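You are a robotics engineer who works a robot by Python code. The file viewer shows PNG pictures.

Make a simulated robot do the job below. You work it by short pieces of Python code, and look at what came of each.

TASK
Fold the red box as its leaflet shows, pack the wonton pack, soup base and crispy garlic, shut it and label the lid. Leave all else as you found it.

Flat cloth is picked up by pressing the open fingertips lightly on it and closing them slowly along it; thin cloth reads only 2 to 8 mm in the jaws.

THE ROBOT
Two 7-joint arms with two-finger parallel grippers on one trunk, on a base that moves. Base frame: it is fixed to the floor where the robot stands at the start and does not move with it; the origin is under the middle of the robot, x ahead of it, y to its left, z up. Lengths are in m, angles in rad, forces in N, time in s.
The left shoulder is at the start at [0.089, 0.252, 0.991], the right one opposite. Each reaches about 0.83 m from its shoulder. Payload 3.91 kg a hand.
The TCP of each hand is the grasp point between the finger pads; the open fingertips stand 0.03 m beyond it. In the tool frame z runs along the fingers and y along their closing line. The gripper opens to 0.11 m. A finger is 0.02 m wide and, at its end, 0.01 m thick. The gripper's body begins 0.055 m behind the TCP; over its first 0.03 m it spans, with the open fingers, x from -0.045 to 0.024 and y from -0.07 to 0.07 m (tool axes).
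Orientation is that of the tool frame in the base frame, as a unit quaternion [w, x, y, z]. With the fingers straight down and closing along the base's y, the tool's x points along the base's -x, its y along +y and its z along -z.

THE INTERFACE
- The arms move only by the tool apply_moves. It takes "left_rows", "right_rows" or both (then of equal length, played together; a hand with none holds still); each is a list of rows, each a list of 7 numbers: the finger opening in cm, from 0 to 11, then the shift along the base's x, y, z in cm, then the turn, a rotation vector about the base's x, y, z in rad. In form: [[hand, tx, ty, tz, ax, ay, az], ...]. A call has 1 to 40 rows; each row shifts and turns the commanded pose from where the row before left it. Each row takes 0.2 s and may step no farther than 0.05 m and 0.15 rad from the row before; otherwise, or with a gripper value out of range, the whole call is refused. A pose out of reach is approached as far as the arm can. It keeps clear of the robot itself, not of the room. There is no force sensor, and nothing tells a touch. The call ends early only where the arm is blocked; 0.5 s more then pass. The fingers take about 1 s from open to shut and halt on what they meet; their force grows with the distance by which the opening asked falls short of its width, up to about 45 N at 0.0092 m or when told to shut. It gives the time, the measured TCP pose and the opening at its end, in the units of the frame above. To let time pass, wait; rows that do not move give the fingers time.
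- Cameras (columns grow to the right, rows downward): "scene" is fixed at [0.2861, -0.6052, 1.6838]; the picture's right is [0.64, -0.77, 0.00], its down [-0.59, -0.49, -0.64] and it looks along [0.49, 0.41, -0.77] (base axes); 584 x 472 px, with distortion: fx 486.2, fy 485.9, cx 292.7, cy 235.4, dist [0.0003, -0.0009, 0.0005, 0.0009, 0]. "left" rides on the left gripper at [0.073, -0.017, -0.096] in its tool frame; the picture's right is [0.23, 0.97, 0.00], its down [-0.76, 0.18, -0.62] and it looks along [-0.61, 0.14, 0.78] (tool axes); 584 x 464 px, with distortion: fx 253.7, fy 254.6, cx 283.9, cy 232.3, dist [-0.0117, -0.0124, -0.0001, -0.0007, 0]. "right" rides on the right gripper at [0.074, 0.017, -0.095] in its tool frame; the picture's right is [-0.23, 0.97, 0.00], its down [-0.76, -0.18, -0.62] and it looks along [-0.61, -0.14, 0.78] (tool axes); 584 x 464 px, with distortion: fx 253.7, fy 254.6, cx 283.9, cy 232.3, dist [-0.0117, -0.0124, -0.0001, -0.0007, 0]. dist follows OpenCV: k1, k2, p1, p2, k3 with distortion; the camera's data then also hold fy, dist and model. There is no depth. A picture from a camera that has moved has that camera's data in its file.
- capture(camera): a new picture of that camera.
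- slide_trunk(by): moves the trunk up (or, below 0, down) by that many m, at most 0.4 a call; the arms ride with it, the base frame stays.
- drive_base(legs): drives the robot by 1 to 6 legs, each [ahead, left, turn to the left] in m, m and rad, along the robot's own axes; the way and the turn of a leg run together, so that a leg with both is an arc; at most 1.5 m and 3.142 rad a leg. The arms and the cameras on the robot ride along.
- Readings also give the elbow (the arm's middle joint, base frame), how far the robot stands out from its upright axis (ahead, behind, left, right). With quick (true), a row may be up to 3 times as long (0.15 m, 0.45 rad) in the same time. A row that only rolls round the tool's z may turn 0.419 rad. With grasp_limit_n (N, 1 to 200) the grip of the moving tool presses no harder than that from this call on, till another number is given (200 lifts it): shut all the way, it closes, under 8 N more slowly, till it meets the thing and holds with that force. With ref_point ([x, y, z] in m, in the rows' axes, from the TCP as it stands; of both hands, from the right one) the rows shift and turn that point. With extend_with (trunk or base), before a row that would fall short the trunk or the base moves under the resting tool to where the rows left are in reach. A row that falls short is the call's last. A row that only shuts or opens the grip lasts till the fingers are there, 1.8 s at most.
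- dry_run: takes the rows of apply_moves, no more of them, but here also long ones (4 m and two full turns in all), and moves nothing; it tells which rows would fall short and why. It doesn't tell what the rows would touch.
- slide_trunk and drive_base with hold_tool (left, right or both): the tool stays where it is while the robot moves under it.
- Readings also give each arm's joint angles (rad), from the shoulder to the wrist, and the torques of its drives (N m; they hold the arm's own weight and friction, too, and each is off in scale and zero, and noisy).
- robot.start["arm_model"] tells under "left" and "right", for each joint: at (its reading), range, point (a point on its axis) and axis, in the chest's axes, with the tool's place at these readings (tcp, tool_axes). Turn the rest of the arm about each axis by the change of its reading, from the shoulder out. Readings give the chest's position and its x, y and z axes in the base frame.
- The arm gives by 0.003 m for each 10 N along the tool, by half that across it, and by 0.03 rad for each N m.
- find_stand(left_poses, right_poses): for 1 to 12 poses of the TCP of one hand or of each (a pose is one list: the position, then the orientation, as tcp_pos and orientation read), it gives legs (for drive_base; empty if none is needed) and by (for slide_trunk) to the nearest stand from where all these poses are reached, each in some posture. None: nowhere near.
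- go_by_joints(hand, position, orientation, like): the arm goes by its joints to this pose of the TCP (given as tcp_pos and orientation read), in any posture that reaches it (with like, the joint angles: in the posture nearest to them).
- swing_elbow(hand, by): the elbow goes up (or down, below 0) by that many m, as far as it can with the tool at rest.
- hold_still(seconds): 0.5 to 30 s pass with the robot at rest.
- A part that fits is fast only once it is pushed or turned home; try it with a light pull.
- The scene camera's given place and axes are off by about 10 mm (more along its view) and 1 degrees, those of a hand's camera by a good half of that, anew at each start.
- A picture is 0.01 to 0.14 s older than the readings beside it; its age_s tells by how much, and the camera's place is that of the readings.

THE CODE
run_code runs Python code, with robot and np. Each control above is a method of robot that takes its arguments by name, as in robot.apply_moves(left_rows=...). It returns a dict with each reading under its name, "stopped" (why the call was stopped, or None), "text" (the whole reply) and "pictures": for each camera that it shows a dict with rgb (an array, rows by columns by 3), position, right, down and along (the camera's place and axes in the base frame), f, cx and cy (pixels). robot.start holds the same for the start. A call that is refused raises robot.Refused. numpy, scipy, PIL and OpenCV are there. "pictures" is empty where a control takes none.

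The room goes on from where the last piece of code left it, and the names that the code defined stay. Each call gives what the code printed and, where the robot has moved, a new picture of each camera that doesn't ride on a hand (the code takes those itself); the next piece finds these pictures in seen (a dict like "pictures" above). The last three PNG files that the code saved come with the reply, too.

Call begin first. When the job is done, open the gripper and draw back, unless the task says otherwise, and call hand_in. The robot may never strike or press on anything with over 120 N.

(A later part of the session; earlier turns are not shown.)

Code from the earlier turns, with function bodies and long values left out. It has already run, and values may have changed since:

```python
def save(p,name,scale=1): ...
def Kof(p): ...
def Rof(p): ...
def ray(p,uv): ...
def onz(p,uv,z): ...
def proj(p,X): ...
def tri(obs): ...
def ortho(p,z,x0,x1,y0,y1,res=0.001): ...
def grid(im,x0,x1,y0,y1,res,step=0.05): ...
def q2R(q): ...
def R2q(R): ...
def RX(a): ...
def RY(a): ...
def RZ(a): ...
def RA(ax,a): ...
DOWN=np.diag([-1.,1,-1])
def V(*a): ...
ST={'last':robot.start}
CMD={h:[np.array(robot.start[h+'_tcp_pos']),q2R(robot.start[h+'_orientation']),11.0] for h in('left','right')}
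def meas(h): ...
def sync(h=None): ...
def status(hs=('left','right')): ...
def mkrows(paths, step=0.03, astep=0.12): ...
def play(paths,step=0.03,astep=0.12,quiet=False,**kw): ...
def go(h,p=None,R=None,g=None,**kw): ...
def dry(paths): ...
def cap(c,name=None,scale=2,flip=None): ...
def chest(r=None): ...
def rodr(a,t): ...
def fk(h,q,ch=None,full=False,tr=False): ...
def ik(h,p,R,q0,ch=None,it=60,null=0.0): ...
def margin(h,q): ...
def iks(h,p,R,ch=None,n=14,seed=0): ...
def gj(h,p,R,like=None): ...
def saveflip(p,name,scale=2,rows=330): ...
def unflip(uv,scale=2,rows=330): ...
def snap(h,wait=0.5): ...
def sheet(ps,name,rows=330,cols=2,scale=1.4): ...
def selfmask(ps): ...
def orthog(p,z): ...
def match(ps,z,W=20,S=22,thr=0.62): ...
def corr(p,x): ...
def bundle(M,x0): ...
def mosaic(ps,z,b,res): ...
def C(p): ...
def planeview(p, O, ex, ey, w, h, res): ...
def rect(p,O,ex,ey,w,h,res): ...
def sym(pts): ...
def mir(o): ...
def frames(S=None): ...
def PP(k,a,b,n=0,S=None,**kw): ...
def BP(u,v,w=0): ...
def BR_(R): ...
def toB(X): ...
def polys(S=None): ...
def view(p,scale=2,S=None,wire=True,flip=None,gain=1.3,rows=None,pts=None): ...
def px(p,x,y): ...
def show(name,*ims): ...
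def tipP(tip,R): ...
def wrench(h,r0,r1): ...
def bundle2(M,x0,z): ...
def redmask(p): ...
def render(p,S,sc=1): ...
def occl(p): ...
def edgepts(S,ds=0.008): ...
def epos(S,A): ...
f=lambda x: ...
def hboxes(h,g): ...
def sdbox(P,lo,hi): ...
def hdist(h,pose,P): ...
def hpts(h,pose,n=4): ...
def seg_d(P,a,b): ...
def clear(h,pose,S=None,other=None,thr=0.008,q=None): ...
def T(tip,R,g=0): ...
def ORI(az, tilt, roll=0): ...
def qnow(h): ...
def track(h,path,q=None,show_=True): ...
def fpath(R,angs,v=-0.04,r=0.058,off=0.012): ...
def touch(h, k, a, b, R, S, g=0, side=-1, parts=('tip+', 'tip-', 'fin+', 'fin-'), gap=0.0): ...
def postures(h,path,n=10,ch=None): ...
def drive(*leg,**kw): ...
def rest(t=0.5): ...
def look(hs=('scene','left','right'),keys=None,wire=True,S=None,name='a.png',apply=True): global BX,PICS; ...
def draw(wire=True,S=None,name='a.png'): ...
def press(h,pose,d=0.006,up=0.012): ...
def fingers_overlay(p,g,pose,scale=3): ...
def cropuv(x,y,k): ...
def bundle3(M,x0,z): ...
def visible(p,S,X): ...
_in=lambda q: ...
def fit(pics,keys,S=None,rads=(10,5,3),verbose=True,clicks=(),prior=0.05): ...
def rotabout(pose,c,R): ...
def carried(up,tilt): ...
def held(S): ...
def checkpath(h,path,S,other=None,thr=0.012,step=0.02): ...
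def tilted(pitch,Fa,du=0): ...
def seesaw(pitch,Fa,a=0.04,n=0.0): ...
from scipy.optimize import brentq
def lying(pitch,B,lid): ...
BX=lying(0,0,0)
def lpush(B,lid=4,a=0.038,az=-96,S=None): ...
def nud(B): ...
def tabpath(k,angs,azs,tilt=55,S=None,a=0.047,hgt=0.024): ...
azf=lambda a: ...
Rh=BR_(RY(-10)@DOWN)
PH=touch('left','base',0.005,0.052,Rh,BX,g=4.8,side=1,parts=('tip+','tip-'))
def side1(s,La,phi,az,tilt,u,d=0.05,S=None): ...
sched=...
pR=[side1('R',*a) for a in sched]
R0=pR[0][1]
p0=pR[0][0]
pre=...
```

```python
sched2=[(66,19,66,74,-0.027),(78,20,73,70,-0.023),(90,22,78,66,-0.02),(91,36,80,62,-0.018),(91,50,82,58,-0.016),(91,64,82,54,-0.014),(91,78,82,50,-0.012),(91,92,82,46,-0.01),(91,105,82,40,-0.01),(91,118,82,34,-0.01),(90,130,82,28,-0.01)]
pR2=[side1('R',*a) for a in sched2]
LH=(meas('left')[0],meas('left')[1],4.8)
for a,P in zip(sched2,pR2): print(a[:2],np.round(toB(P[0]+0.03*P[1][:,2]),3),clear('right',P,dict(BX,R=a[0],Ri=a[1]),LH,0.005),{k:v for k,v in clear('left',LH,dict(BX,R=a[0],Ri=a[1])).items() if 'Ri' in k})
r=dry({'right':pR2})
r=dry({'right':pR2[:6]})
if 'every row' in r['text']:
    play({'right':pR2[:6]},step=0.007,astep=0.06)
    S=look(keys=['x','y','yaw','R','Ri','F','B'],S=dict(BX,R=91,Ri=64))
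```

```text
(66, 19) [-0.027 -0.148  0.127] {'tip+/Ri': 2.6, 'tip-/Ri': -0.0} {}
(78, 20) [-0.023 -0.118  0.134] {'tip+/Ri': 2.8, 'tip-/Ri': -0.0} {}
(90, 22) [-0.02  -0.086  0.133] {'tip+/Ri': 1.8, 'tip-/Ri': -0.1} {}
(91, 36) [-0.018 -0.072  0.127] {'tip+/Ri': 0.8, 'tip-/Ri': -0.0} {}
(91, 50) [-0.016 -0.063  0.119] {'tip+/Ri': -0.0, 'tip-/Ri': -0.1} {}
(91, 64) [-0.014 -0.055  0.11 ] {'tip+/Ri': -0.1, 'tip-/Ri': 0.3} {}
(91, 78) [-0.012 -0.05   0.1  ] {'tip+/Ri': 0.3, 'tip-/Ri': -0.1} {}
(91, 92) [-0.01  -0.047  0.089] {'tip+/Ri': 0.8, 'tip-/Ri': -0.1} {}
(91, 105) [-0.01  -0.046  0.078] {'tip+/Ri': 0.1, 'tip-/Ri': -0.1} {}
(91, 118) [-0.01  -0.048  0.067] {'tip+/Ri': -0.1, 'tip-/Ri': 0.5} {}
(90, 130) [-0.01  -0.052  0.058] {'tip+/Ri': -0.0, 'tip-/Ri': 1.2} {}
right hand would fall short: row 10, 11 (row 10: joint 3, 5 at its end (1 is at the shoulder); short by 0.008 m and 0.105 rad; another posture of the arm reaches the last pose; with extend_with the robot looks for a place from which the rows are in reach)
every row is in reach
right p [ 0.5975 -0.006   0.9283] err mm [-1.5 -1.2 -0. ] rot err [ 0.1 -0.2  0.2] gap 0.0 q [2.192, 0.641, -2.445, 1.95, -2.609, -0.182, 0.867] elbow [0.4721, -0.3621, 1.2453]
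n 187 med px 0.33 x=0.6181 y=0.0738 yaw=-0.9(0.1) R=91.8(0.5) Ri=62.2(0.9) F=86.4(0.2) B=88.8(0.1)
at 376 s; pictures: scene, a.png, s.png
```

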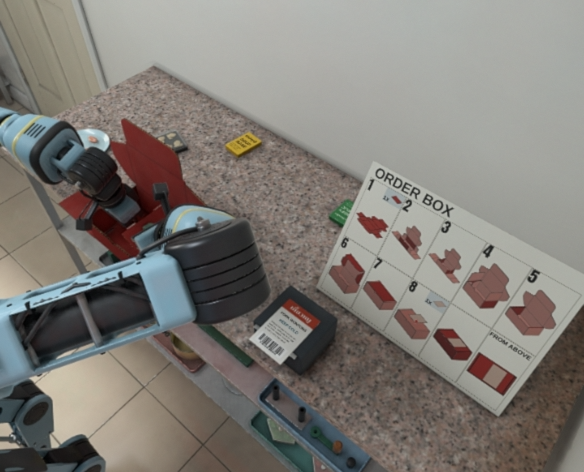

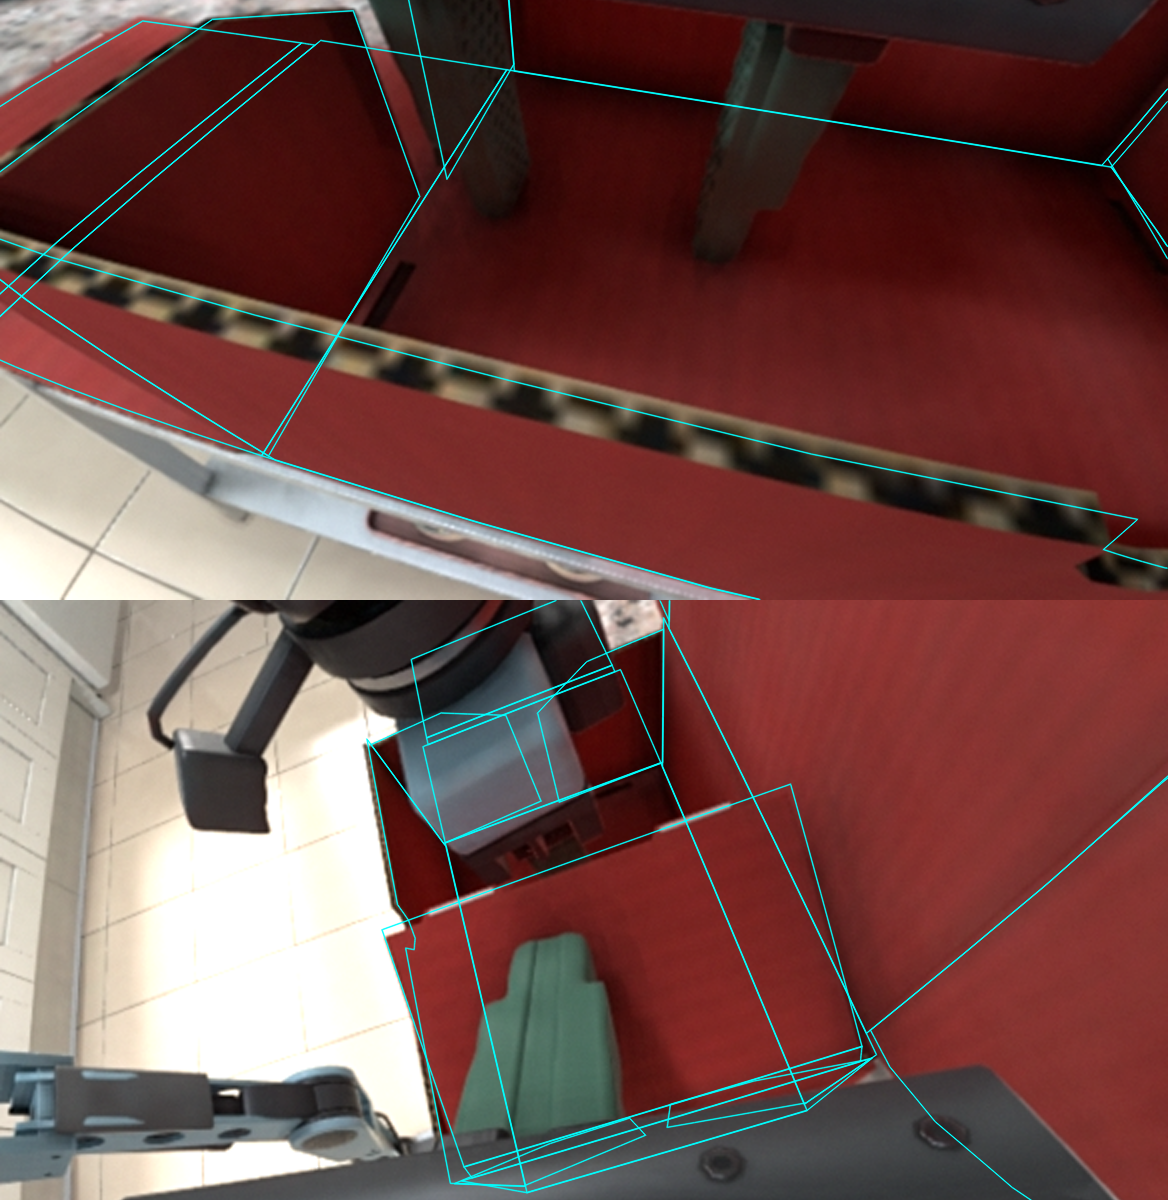

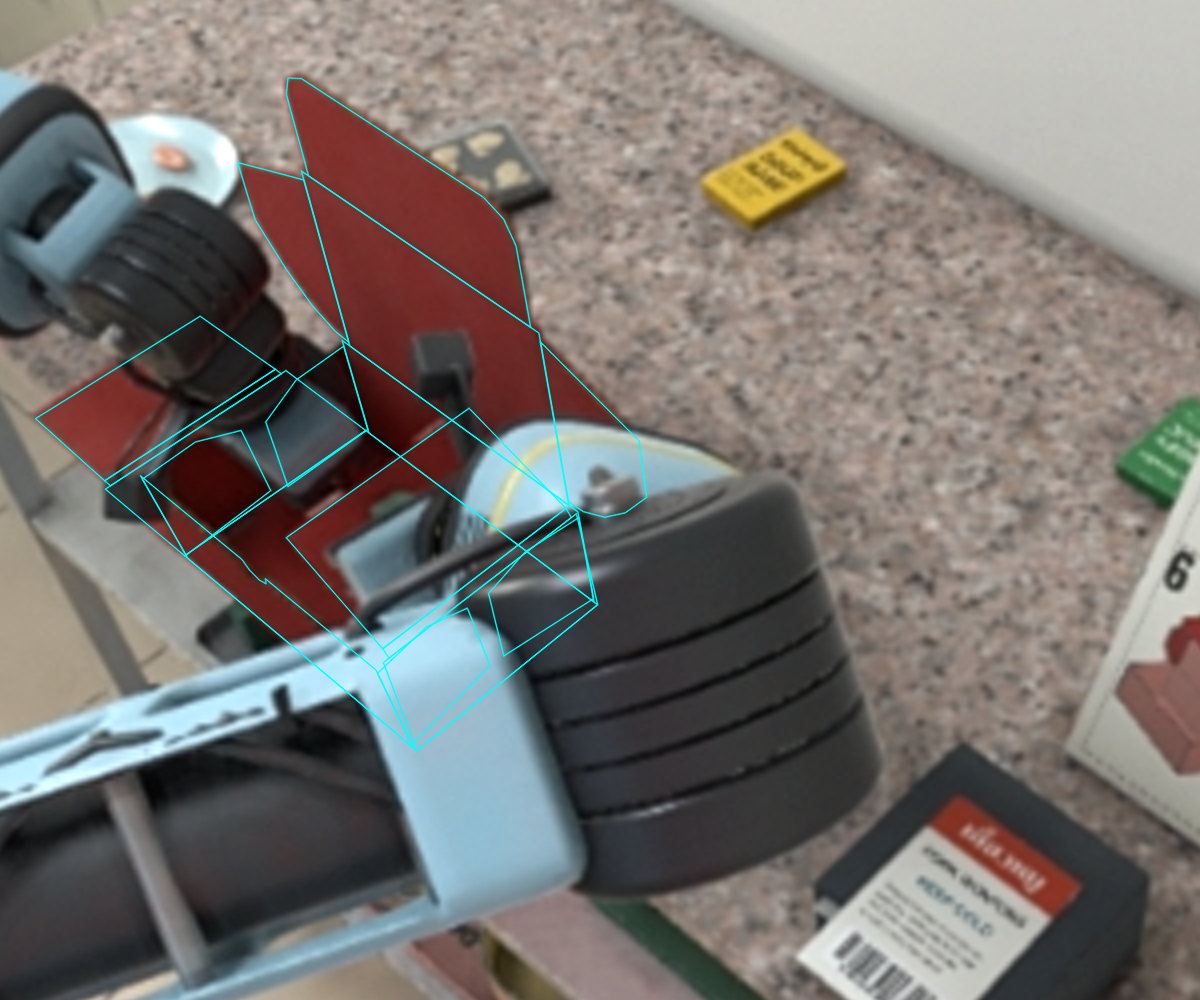

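```python
sched3=[(91.5,78,82,50,-0.012),(91.5,92,82,47,-0.01),(91.5,103,82,45,-0.01),(91.5,113,82,44,-0.01),(91.5,122,82,43,-0.01)]
pR3=[side1('R',*a) for a in sched3]
for a,P in zip(sched3,pR3): print(a[:2],clear('right',P,dict(BX,R=a[0],Ri=a[1]),LH,0.005))
r=dry({'right':pR3})
if 'every row' in r['text']:
    play({'right':pR3},step=0.006,astep=0.06)
    S=look(keys=['x','y','yaw','R','Ri','F','B'],S=dict(BX,R=90,Ri=122))
```

```text
(91.5, 78) {'tip+/Ri': 0.4, 'tip-/Ri': -0.1}
(91.5, 92) {'tip+/Ri': 0.7, 'tip-/Ri': -0.1}
(91.5, 103) {'tip+/Ri': -0.1, 'tip-/Ri': -0.0}
(91.5, 113) {'tip+/Ri': -0.0, 'tip-/Ri': 0.9}
(91.5, 122) {'tip+/Ri': -0.1, 'tip-/Ri': 0.9}
every row is in reach
right p [0.6031 0.0051 0.8864] err mm [-1.1 -0.9  0.4] rot err [ 0.1 -0.3 -0. ] gap 0.0 q [2.21, 0.445, -2.539, 1.885, -2.555, -0.096, 0.92] elbow [0.5015, -0.3097, 1.2587]
n 134 med px 0.21 x=0.6180 y=0.0741 yaw=-0.9(0.2) R=93.5(0.4) Ri=118.5(0.5) F=86.7(0.2) B=88.8(0.1)
at 379 s; pictures: scene, a.png, s.png
```

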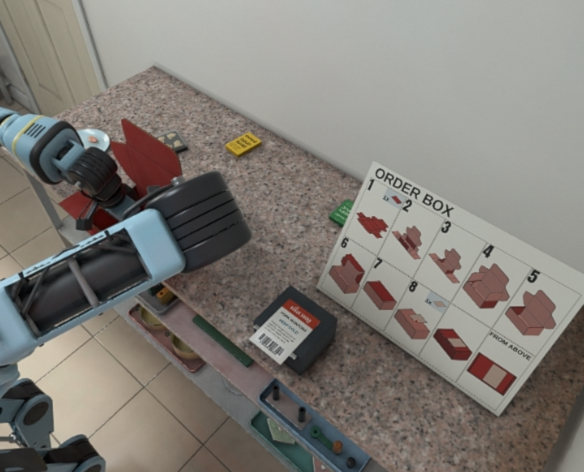

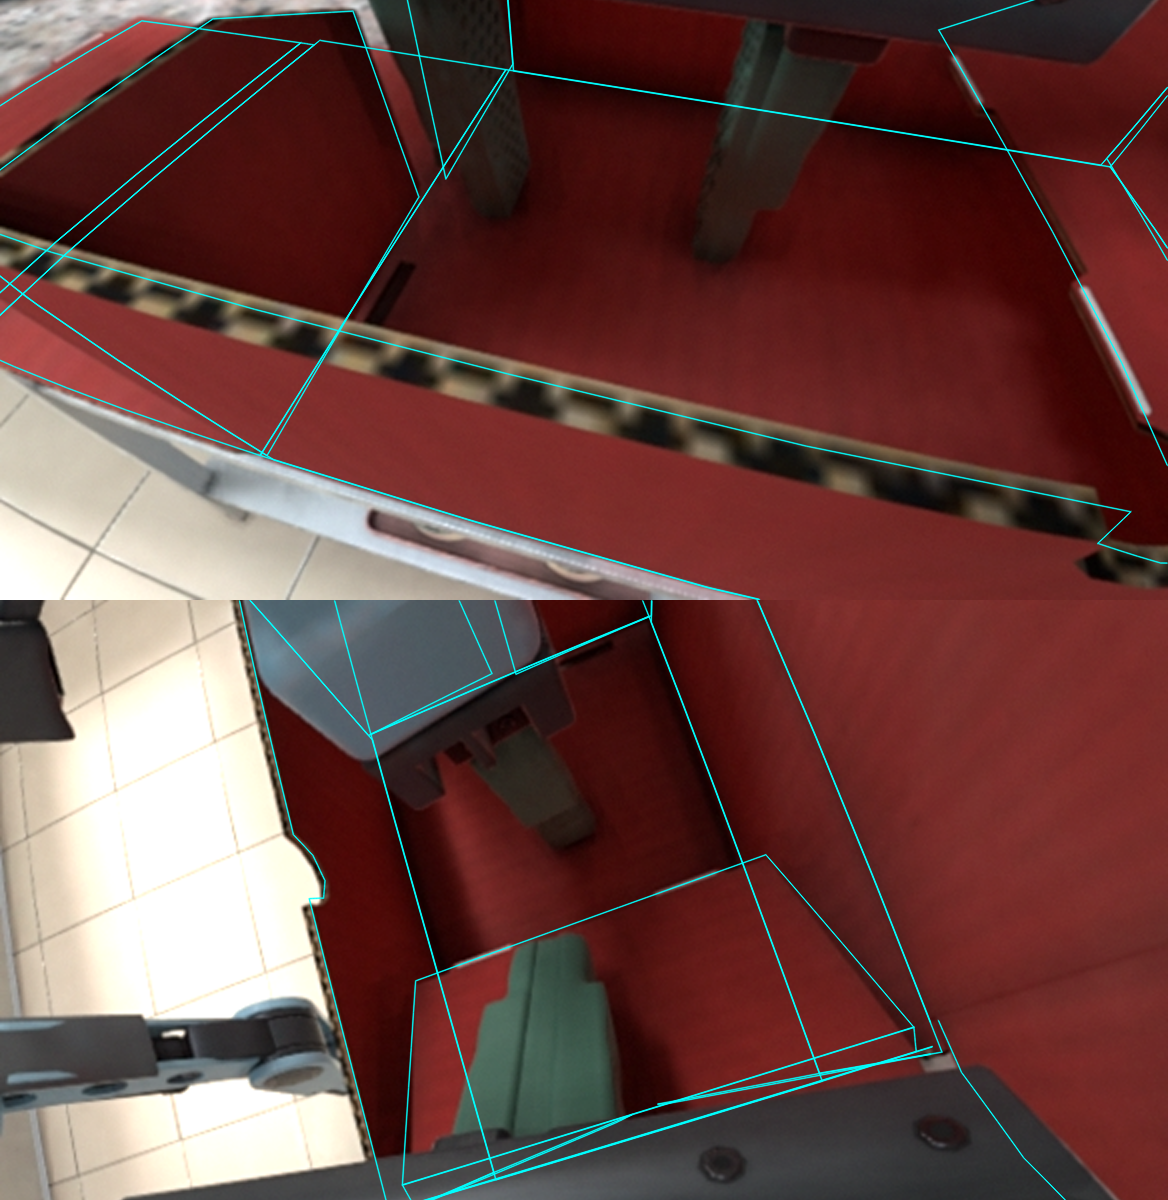

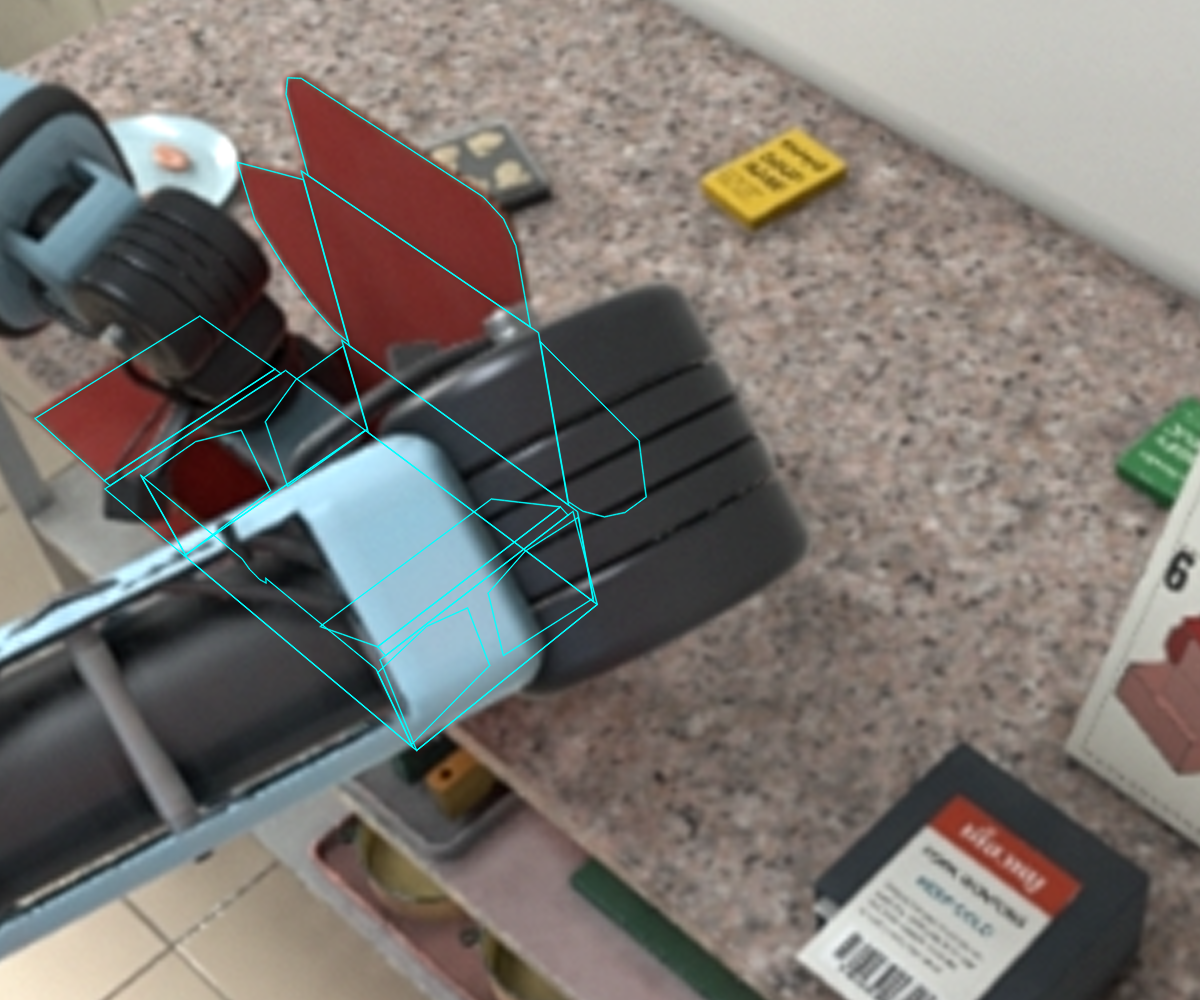

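```python
back=[(90,105,82,45,-0.01),(86,90,82,48,-0.01),(80,75,82,52,-0.012),(73,60,82,56,-0.012),(66,45,82,60,-0.012),(58,30,82,64,-0.014)]
pb=[side1('R',*a) for a in back]
r=dry({'right':pb})
if 'every row' in r['text']:
    play({'right':pb},step=0.01,astep=0.08)
    go('right',CMD['right'][0]+V(-0.03,-0.06,0.02))
    look(wire=False,name='b.png')
    S=look(keys=['x','y','yaw','R','Ri'],S=dict(BX,R=62,Ri=65),apply=False)
```

```text
every row is in reach
right p [ 0.5989 -0.1052  0.9357] err mm [ 1.4  1.2 -0.6] rot err [-0.2 -0.2 -0.1] gap 0.0 q [2.211, 0.902, -2.557, 1.885, -2.705, -0.513, 0.777] elbow [0.4143, -0.4274, 1.237]
right p [ 0.5861 -0.1295  0.9437] err mm [ 18.6  36.9 -12.6] rot err [ 0.3 -0.1 -0.2] gap 0.0 q [2.26, 1.002, -2.571, 1.923, -2.845, -0.536, 0.878] elbow [0.3893, -0.4494, 1.233]
n 268 med px 0.41 x=0.6181 y=0.0739 yaw=-0.9(0.1) R=68.5(0.6) Ri=72.5(1.0)
at 385 s; pictures: scene, b.png, a.png, s.png
```

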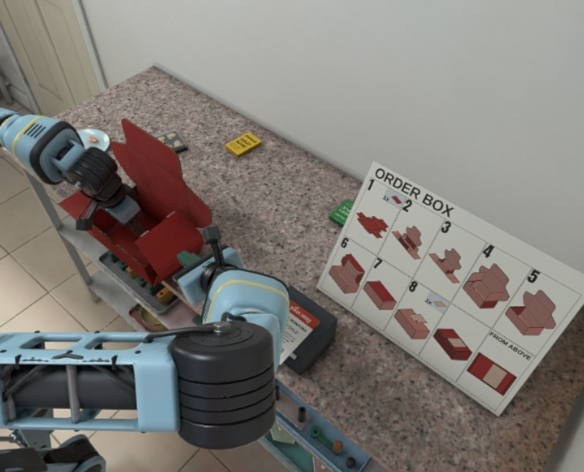

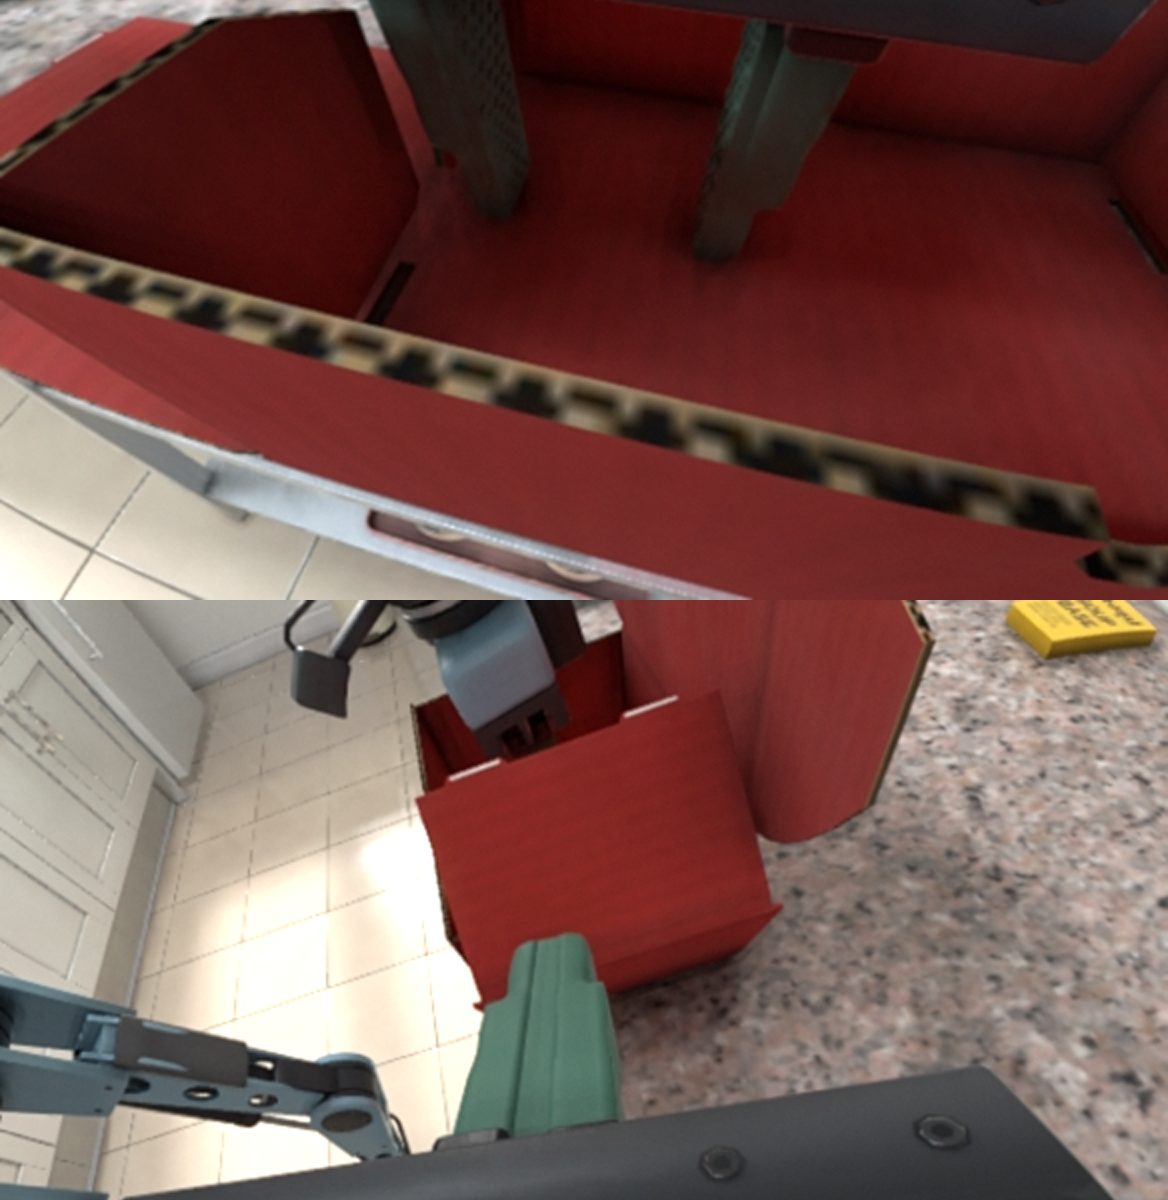

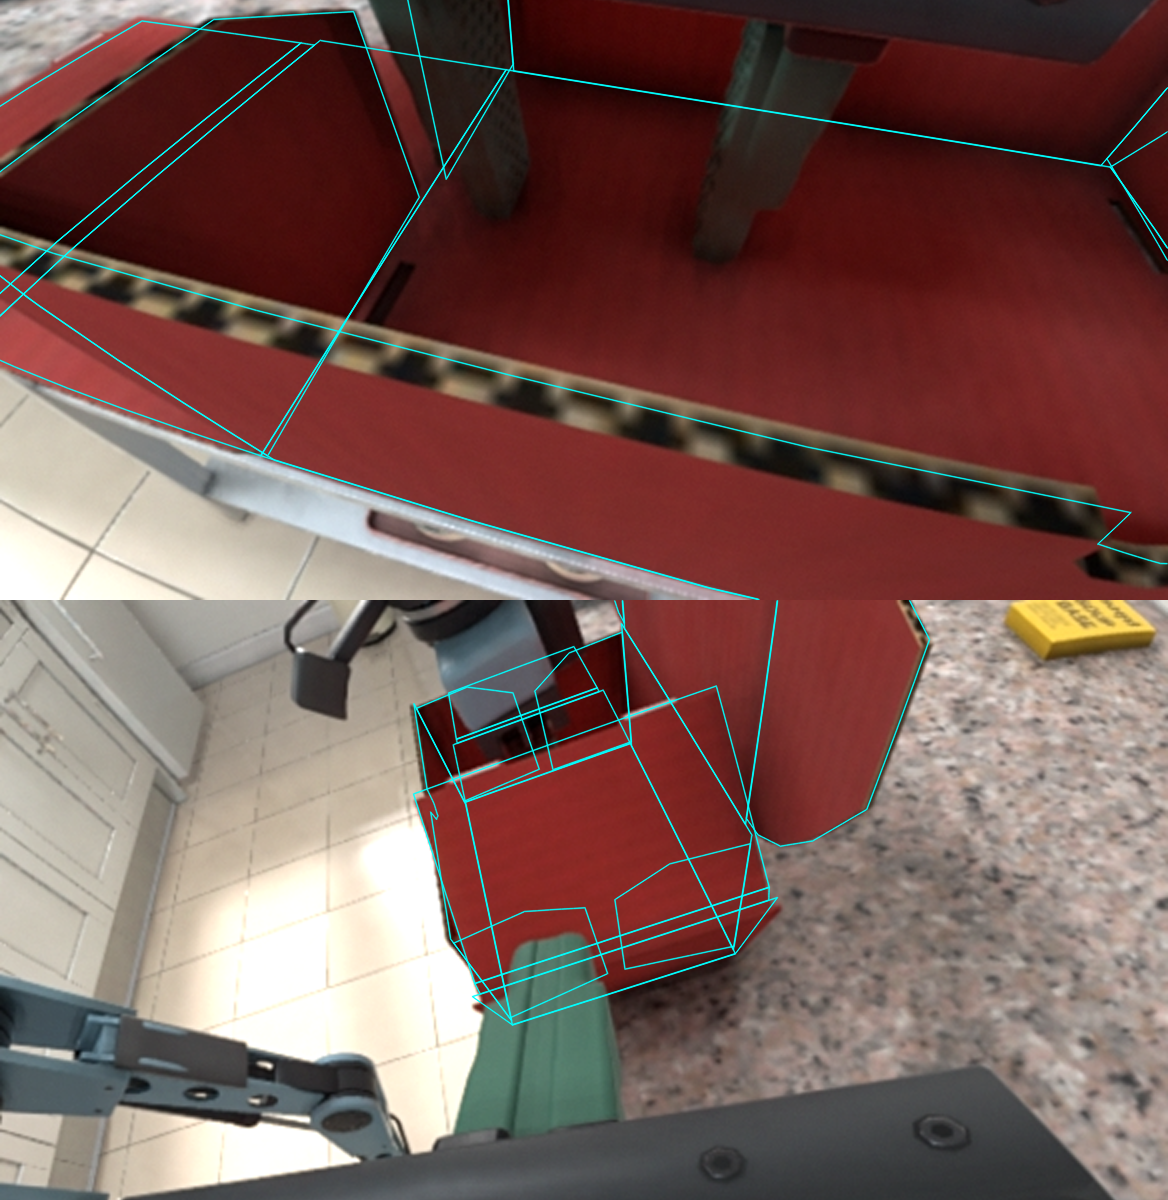

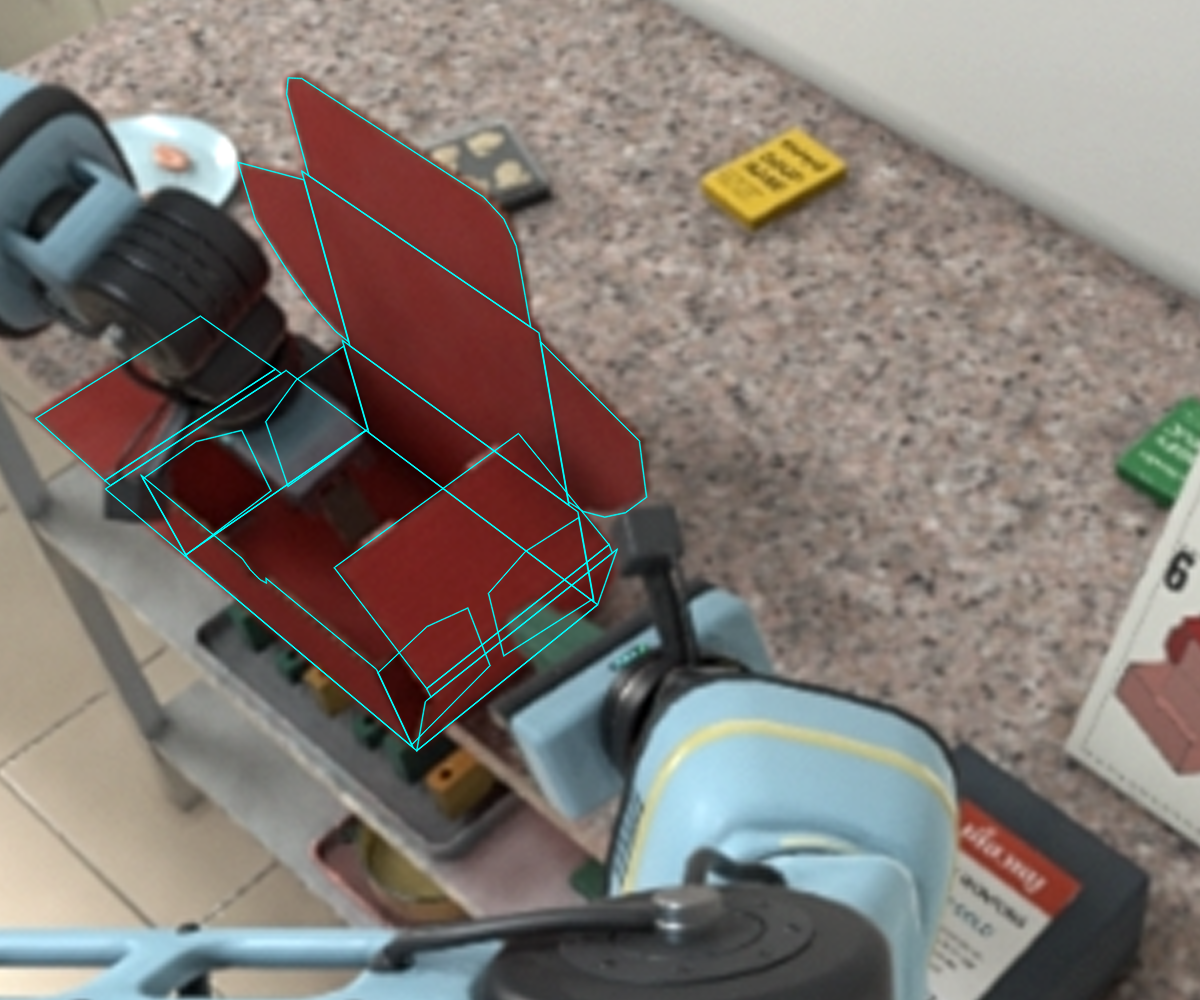

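```python
BX.update(R=66,Ri=76)
def play(paths,step=0.03,astep=0.12,quiet=False,gjump=False,**kw):
    rows,poses=mkrows(paths,step,astep)
    if gjump:
        for h in rows:
            gs=[w[2] for w in paths[h] if w is not None and len(w)>2 and w[2] is not None]; j=0
            for row,P in zip(rows[h],poses[h]):
                row[0]=float(gs[min(j,len(gs)-1)]); 
                if abs(P[2]-gs[min(j,len(gs)-1)])<1e-9: j+=1
    n=len(next(iter(rows.values())))
    for i in range(0,n,40):
        r=robot.apply_moves(**{h+'_rows':rows[h][i:i+40] for h in rows},**kw)
        ST['last']=r; ST['move']=r
        for h in rows: CMD[h]=list(poses[h][min(n,i+40)-1])
        extra=[l for l in r['text'].split('\n') if 'short' in l or 'block' in l]
        if r['stopped'] or extra:
            print('STOPPED',r['stopped'],extra); status(list(rows))
            for h in rows: sync(h)
            return False
    if not quiet: status(list(rows))
    return True
sync('right')
r=robot.apply_moves(right_rows=[[0,0,0,0,0,0,0]]); ST['last']=r; status(['right']); sync('right')
P=CMD['right']
dry({'right':[(P[0]+V(0,-0.02,0.08),ORI(82,72,180),0)]})
dry({'right':[(P[0]+V(0.0,-0.08,0.08),ORI(90,80,180),0)]})
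dry({'right':[(P[0]+V(-0.06,-0.1,0.1),ORI(90,85,180),0)]})
dry({'right':[(P[0]+V(-0.06,-0.1,0.1),ORI(60,75,180),0)]})
```

```text
right p [ 0.5859 -0.129   0.9443] err mm [-0.6  0.6  0.1] rot err [0. 0. 0.] gap 0.0 q [2.262, 1.0, -2.571, 1.922, -2.845, -0.538, 0.88] elbow [0.3875, -0.4547, 1.2334]
right hand would fall short: row 1 (row 1: joint 3, 5 at its end (1 is at the shoulder); short by 0.073 m and 0.122 rad; another posture of the arm reaches the last pose; with extend_with the robot looks for a place from which the rows are in reach)
right hand would fall short: row 1 (row 1: joint 3, 5 at its end (1 is at the shoulder); short by 0.105 m and 0.279 rad; another posture of the arm reaches the last pose; with extend_with the robot looks for a place from which the rows are in reach)
right hand would fall short: row 1 (row 1: joint 3, 5 at its end (1 is at the shoulder); short by 0.147 m and 0.367 rad; another posture of the arm reaches the last pose; with extend_with the robot looks for a place from which the rows are in reach)
right hand would fall short: row 1 (row 1: joint 3, 5 at its end (1 is at the shoulder); short by 0.146 m and 0.384 rad; another posture of the arm reaches the last pose; with extend_with the robot looks for a place from which the rows are in reach)
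at 386 s; pictures: scene
```

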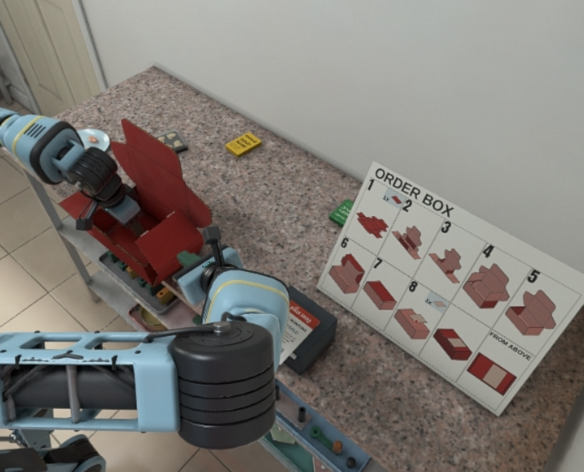

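```python
def jcheck(h,q1,S=None,other=None,thr=0.02,n=20):
    q0=qnow(h); worst={}; zs=[]
    for t in np.linspace(0,1,n):
        q=q0+(q1-q0)*t; p,R=fk(h,q); zs.append(p)
        for k,v in clear(h,(p,R,CMD[h][2]),S,other,thr,q).items(): worst[k]=min(v,worst.get(k,99))
    zs=np.array(zs); print('joint path: range',zs.min(0),zs.max(0),worst); return worst
Rt=BR_(RX(35)@DOWN); pt=V(0.55,-0.2,1.02)
q1,e=ik('right',pt,Rt,[1.8,1.2,-1.7,2.0,-1.5,0.9,-1.9],null=0.2); print(q1,e)
w=jcheck('right',q1,BX,LH)
if min(list(w.values())+[99])>12:
    gj('right',pt,Rt,q1)
```

```text
[ 1.5289  1.3184 -1.1776  2.0783 -1.1889  1.2155 -2.4633] 4.029473061389955e-05
joint path: range [ 0.55   -0.2     0.9447] [ 0.6822 -0.1208  1.02  ] {'tip+/DR': 15.0, 'tip-/DR': 15.4}
right p [ 0.5506 -0.2002  1.0204] err mm [ 0.6 -0.2  0.4] rot err [-0.3 -0.2  0.1] gap 0.0 q [1.522, 1.319, -1.159, 2.087, -1.196, 1.223, -2.454] elbow [0.3038, -0.4947, 1.1601]
at 390 s; pictures: scene
```

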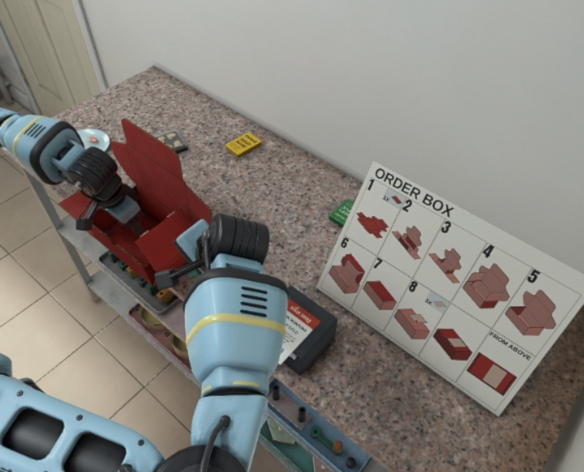

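```python
go('right',tipP(BP(-0.06,-0.2,0.16),BR_(RX(25)@DOWN)),BR_(RX(25)@DOWN),g=8)
S=look(keys=['x','y','yaw','R','Ri','F','B'])
def die(s,La,phi,th,d,u=-0.003,S=None,slack=0.0):
    S=dict(S or BX,**{s:La,s+'i':phi}); sg=1 if s=='R' else -1; Fm=frames(S)
    R=BR_(RX(sg*th)@DOWN); n=R[:,1]*sg            # from the outer to the inner finger
    oi,Ri_=Fm[s+'i']; Bp=oi+Ri_@V(d,sg*u,-0.0012)
    ow,Rw=Fm[s]; g=((Bp-(ow-0.0012*Rw[:,2]))@Rw[:,2])/(n@Rw[:,2]); A=Bp-g*n
    return (tipP((A+Bp)/2,R),R,float(g*100+slack*100)),float((A-ow)@Rw[:,0])
sd=[(BX['R'],BX['Ri'],48,0.055),(74,80,43,0.055),(82,85,37,0.055),(90,92,30,0.055),(91,104,26,0.055),(91,116,22,0.055),(91,128,18,0.055),(91,138,15,0.055),(91,147,12,0.056),(91,155,9,0.057),(91,162,6,0.058),(90.5,168,4,0.058),(90,174,2,0.058),(90,180,0,0.058)]
pD=[]
for a in sd:
    P,hh=die('R',*a); pD.append(P); print(np.round(a[:3]),'g %.2f h %.3f'%(P[2],hh),clear('right',P,dict(BX,R=a[0],Ri=a[1]),LH,0.004))
P=pD[0]; pre=[(P[0]-0.05*P[1][:,2],P[1],P[2]+1.2),(P[0]-0.004*P[1][:,2],P[1],P[2]+1.0)]
checkpath('right',pre,BX,LH); dry({'right':pre+pD})
```

```text
right p [ 0.5554 -0.1383  0.9876] err mm [ 0.6 -0.7  0.1] rot err [ 0.3 -0.2  0.2] gap 0.0803 q [1.55, 1.096, -1.23, 2.142, -1.482, 1.286, -2.147] elbow [0.3648, -0.4594, 1.1357]
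n 300 med px 0.50 x=0.6191 y=0.0769 yaw=-0.9(0.1) R=63.6(0.5) Ri=77.6(7.4) F=86.7(0.2) B=88.6(0.2)
[64. 78. 48.] g 6.28 h 0.073 {'tip-/R': 0.7, 'tip-/Rs': 1.8, 'tip+/Ri': -0.1}
[74 80 43] g 6.62 h 0.063 {'tip-/R': 0.6, 'tip+/Ri': -0.1}
[82 85 37] g 6.85 h 0.055 {'tip-/R': -0.1, 'tip+/Ri': -0.1}
[90 92 30] g 6.99 h 0.047 {'tip-/R': 0.6, 'tip+/Ri': -0.1}
[ 91 104  26] g 6.69 h 0.039 {'tip-/R': 0.1, 'tip+/Ri': -0.1}
[ 91 116  22] g 6.11 h 0.034 {'tip-/R': 0.1, 'tip+/Ri': -0.1}
[ 91 128  18] g 5.36 h 0.030 {'tip-/R': -0.1, 'tip+/Ri': -0.1}
[ 91 138  15] g 4.63 h 0.027 {'tip-/R': 0.6, 'tip+/Ri': -0.1}
[ 91 147  12] g 3.95 h 0.025 {'tip-/R': -0.0, 'tip+/Ri': 0.2}
[ 91 155   9] g 3.27 h 0.022 {'tip-/R': 0.3, 'tip+/Ri': 0.4}
[ 91 162   6] g 2.64 h 0.021 {'tip-/R': 0.2, 'fin-/R': 3.6, 'tip+/Ri': 0.5}
[ 90. 168.   4.] g 2.05 h 0.021 {'tip-/R': 0.0, 'fin-/R': 2.3, 'tip+/Ri': 0.3}
[ 90 174   2] g 1.45 h 0.020 {'tip+/FR': 2.0, 'fin+/FR': 1.6, 'tip+/BR': 1.0, 'fin+/BR': 0.7, 'tip-/R': -0.1, 'fin-/R': 1.0, 'fin+/Rs': 3.9, 'fin-/Rs': 1.9, 'tip+/Ri': 0.1, 'fin+/Ri': 2.2}
[ 90 180   0] g 0.84 h 0.020 {'tip+/FR': -3.1, 'fin+/FR': -3.1, 'tip+/BR': -2.8, 'fin+/BR': -3.0, 'tip-/R': -0.1, 'fin-/R': -0.1, 'fin+/Rs': -0.1, 'fin-/Rs': -0.1, 'tip+/Ri': -0.1, 'fin+/Ri': -0.1}
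right 8 steps; nearest: {'tip-/R': (6.0, 7), 'tip-/Rs': (6.8, 7), 'tip+/Ri': (4.7, 7)}
every row is in reach
at 392 s; pictures: scene, a.png, s.png
```

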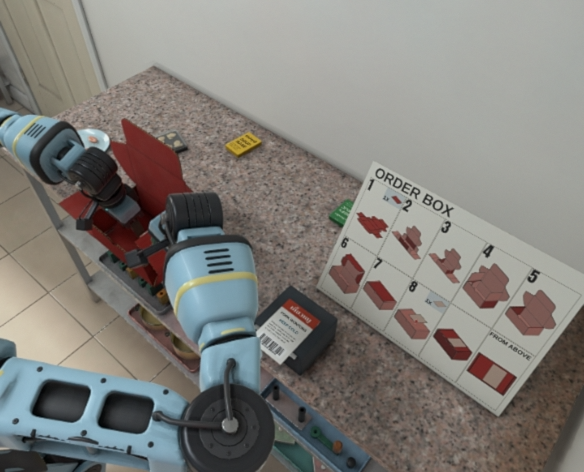

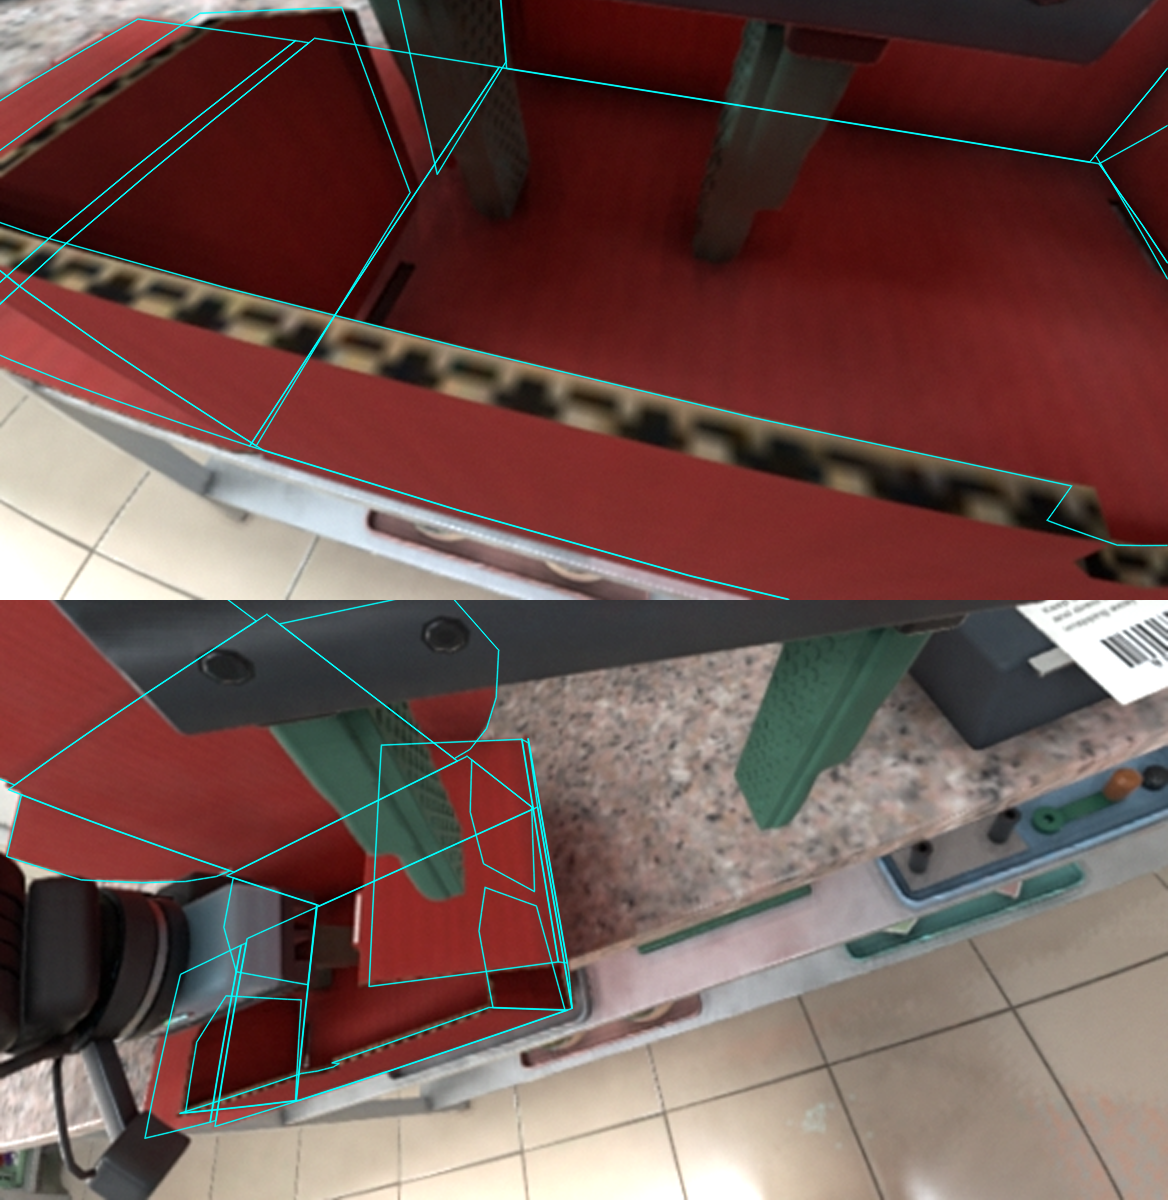

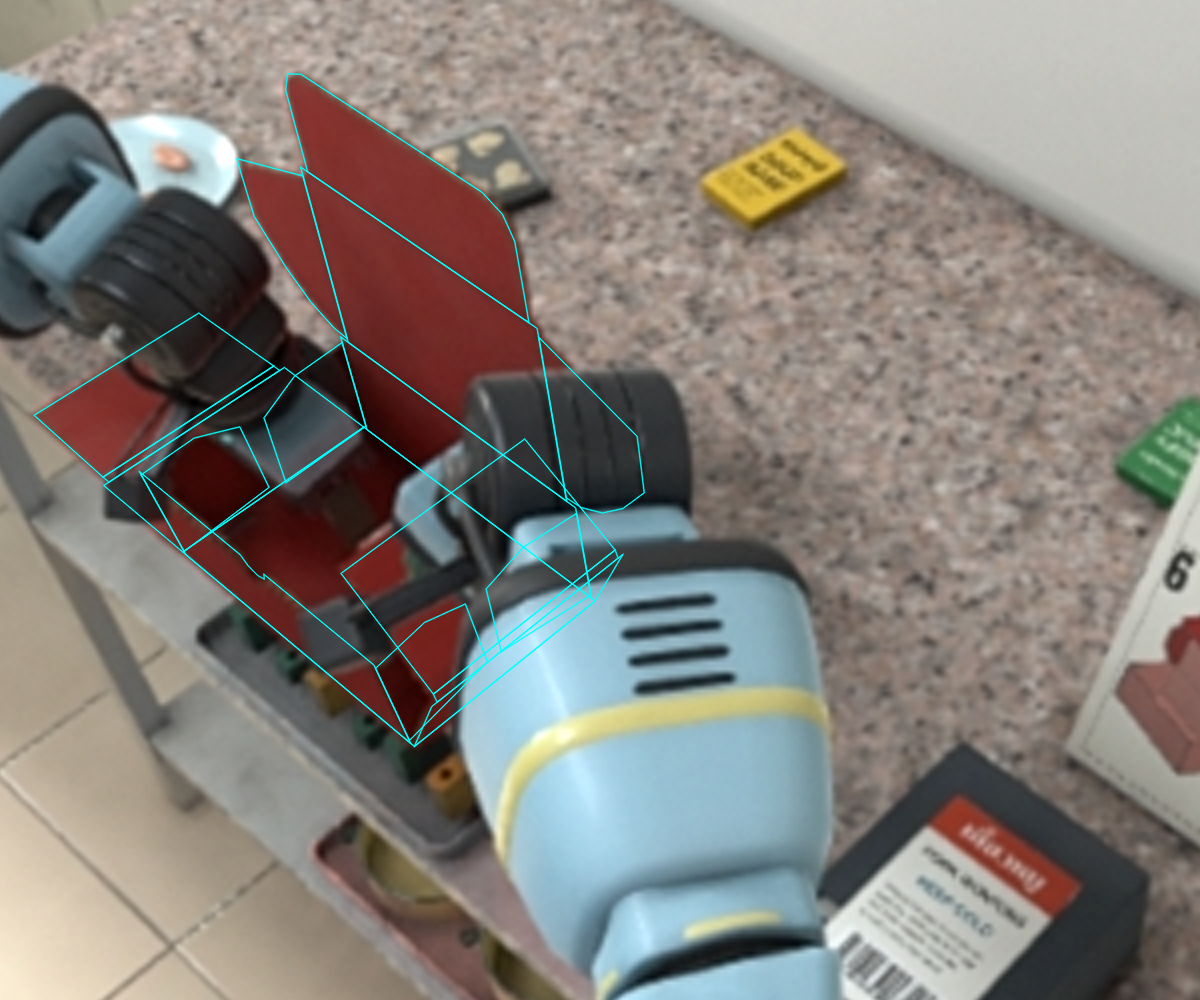

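```python
BX.update(x=0.618,y=0.0745,yaw=-0.9,R=67,Ri=77,B=88.8)
def die_g(s,La,phi,th,g,**k):
    d=brentq(lambda d:die(s,La,phi,th,d,**k)[0][2]-g,0.02,0.09); P,hh=die(s,La,phi,th,d,**k); return (P[0],P[1],g),hh,d
sd=[(67,77,50,6.8),(74,80,44,6.8),(82,85,37,6.8),(90,92,30,6.8),(91,104,26,6.8),(91,116,22,6.2),(91,128,18,5.4),(91,138,15,4.7),(91,147,12,4.0),(91,155,9,3.3),(91,162,6,2.65),(90.5,168,4,2.05),(90,174,2,1.45)]
pD=[]
for a in sd:
    P,hh,d=die_g('R',*a); pD.append(P); print(a,round(hh,3),round(d,3))
P=pD[0]; pre=[(P[0]-0.05*P[1][:,2],P[1],7.8),(P[0]-0.004*P[1][:,2],P[1],7.8)]
w=checkpath('right',pre,BX,LH); r=dry({'right':pre+pD})
if 'every row' in r['text']:
    play({'right':pre},step=0.015,astep=0.08,gjump=True,quiet=True)
    play({'right':pD[:8]},step=0.004,astep=0.04,gjump=True)
    S=look(keys=['R','Ri','F','B'],S=dict(BX,R=91,Ri=138))
```

```text
(67, 77, 50, 6.8) 0.066 0.057
(74, 80, 44, 6.8) 0.062 0.056
(82, 85, 37, 6.8) 0.055 0.055
(90, 92, 30, 6.8) 0.048 0.053
(91, 104, 26, 6.8) 0.038 0.056
(91, 116, 22, 6.2) 0.034 0.056
(91, 128, 18, 5.4) 0.03 0.055
(91, 138, 15, 4.7) 0.026 0.056
(91, 147, 12, 4.0) 0.024 0.057
(91, 155, 9, 3.3) 0.022 0.058
(91, 162, 6, 2.65) 0.021 0.058
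(90.5, 168, 4, 2.05) 0.02 0.058
(90, 174, 2, 1.45) 0.02 0.058
right 8 steps; nearest: {'tip-/R': (6.5, 7), 'tip-/Rs': (10.3, 7), 'tip+/Ri': (5.1, 7)}
every row is in reach
right p [ 0.6132 -0.0154  0.8667] err mm [-0.4 -1.2  3.8] rot err [-0.6 -0.1 -0. ] gap 0.0469 q [1.529, 0.576, -1.477, 1.761, -1.833, 1.278, -1.963] elbow [0.4716, -0.3317, 1.0804]
n 182 med px 0.50 R=89.8(0.1) Ri=132.8(0.4) F=88.1(0.1) B=88.7(0.1)
at 399 s; pictures: scene, a.png, s.png
```

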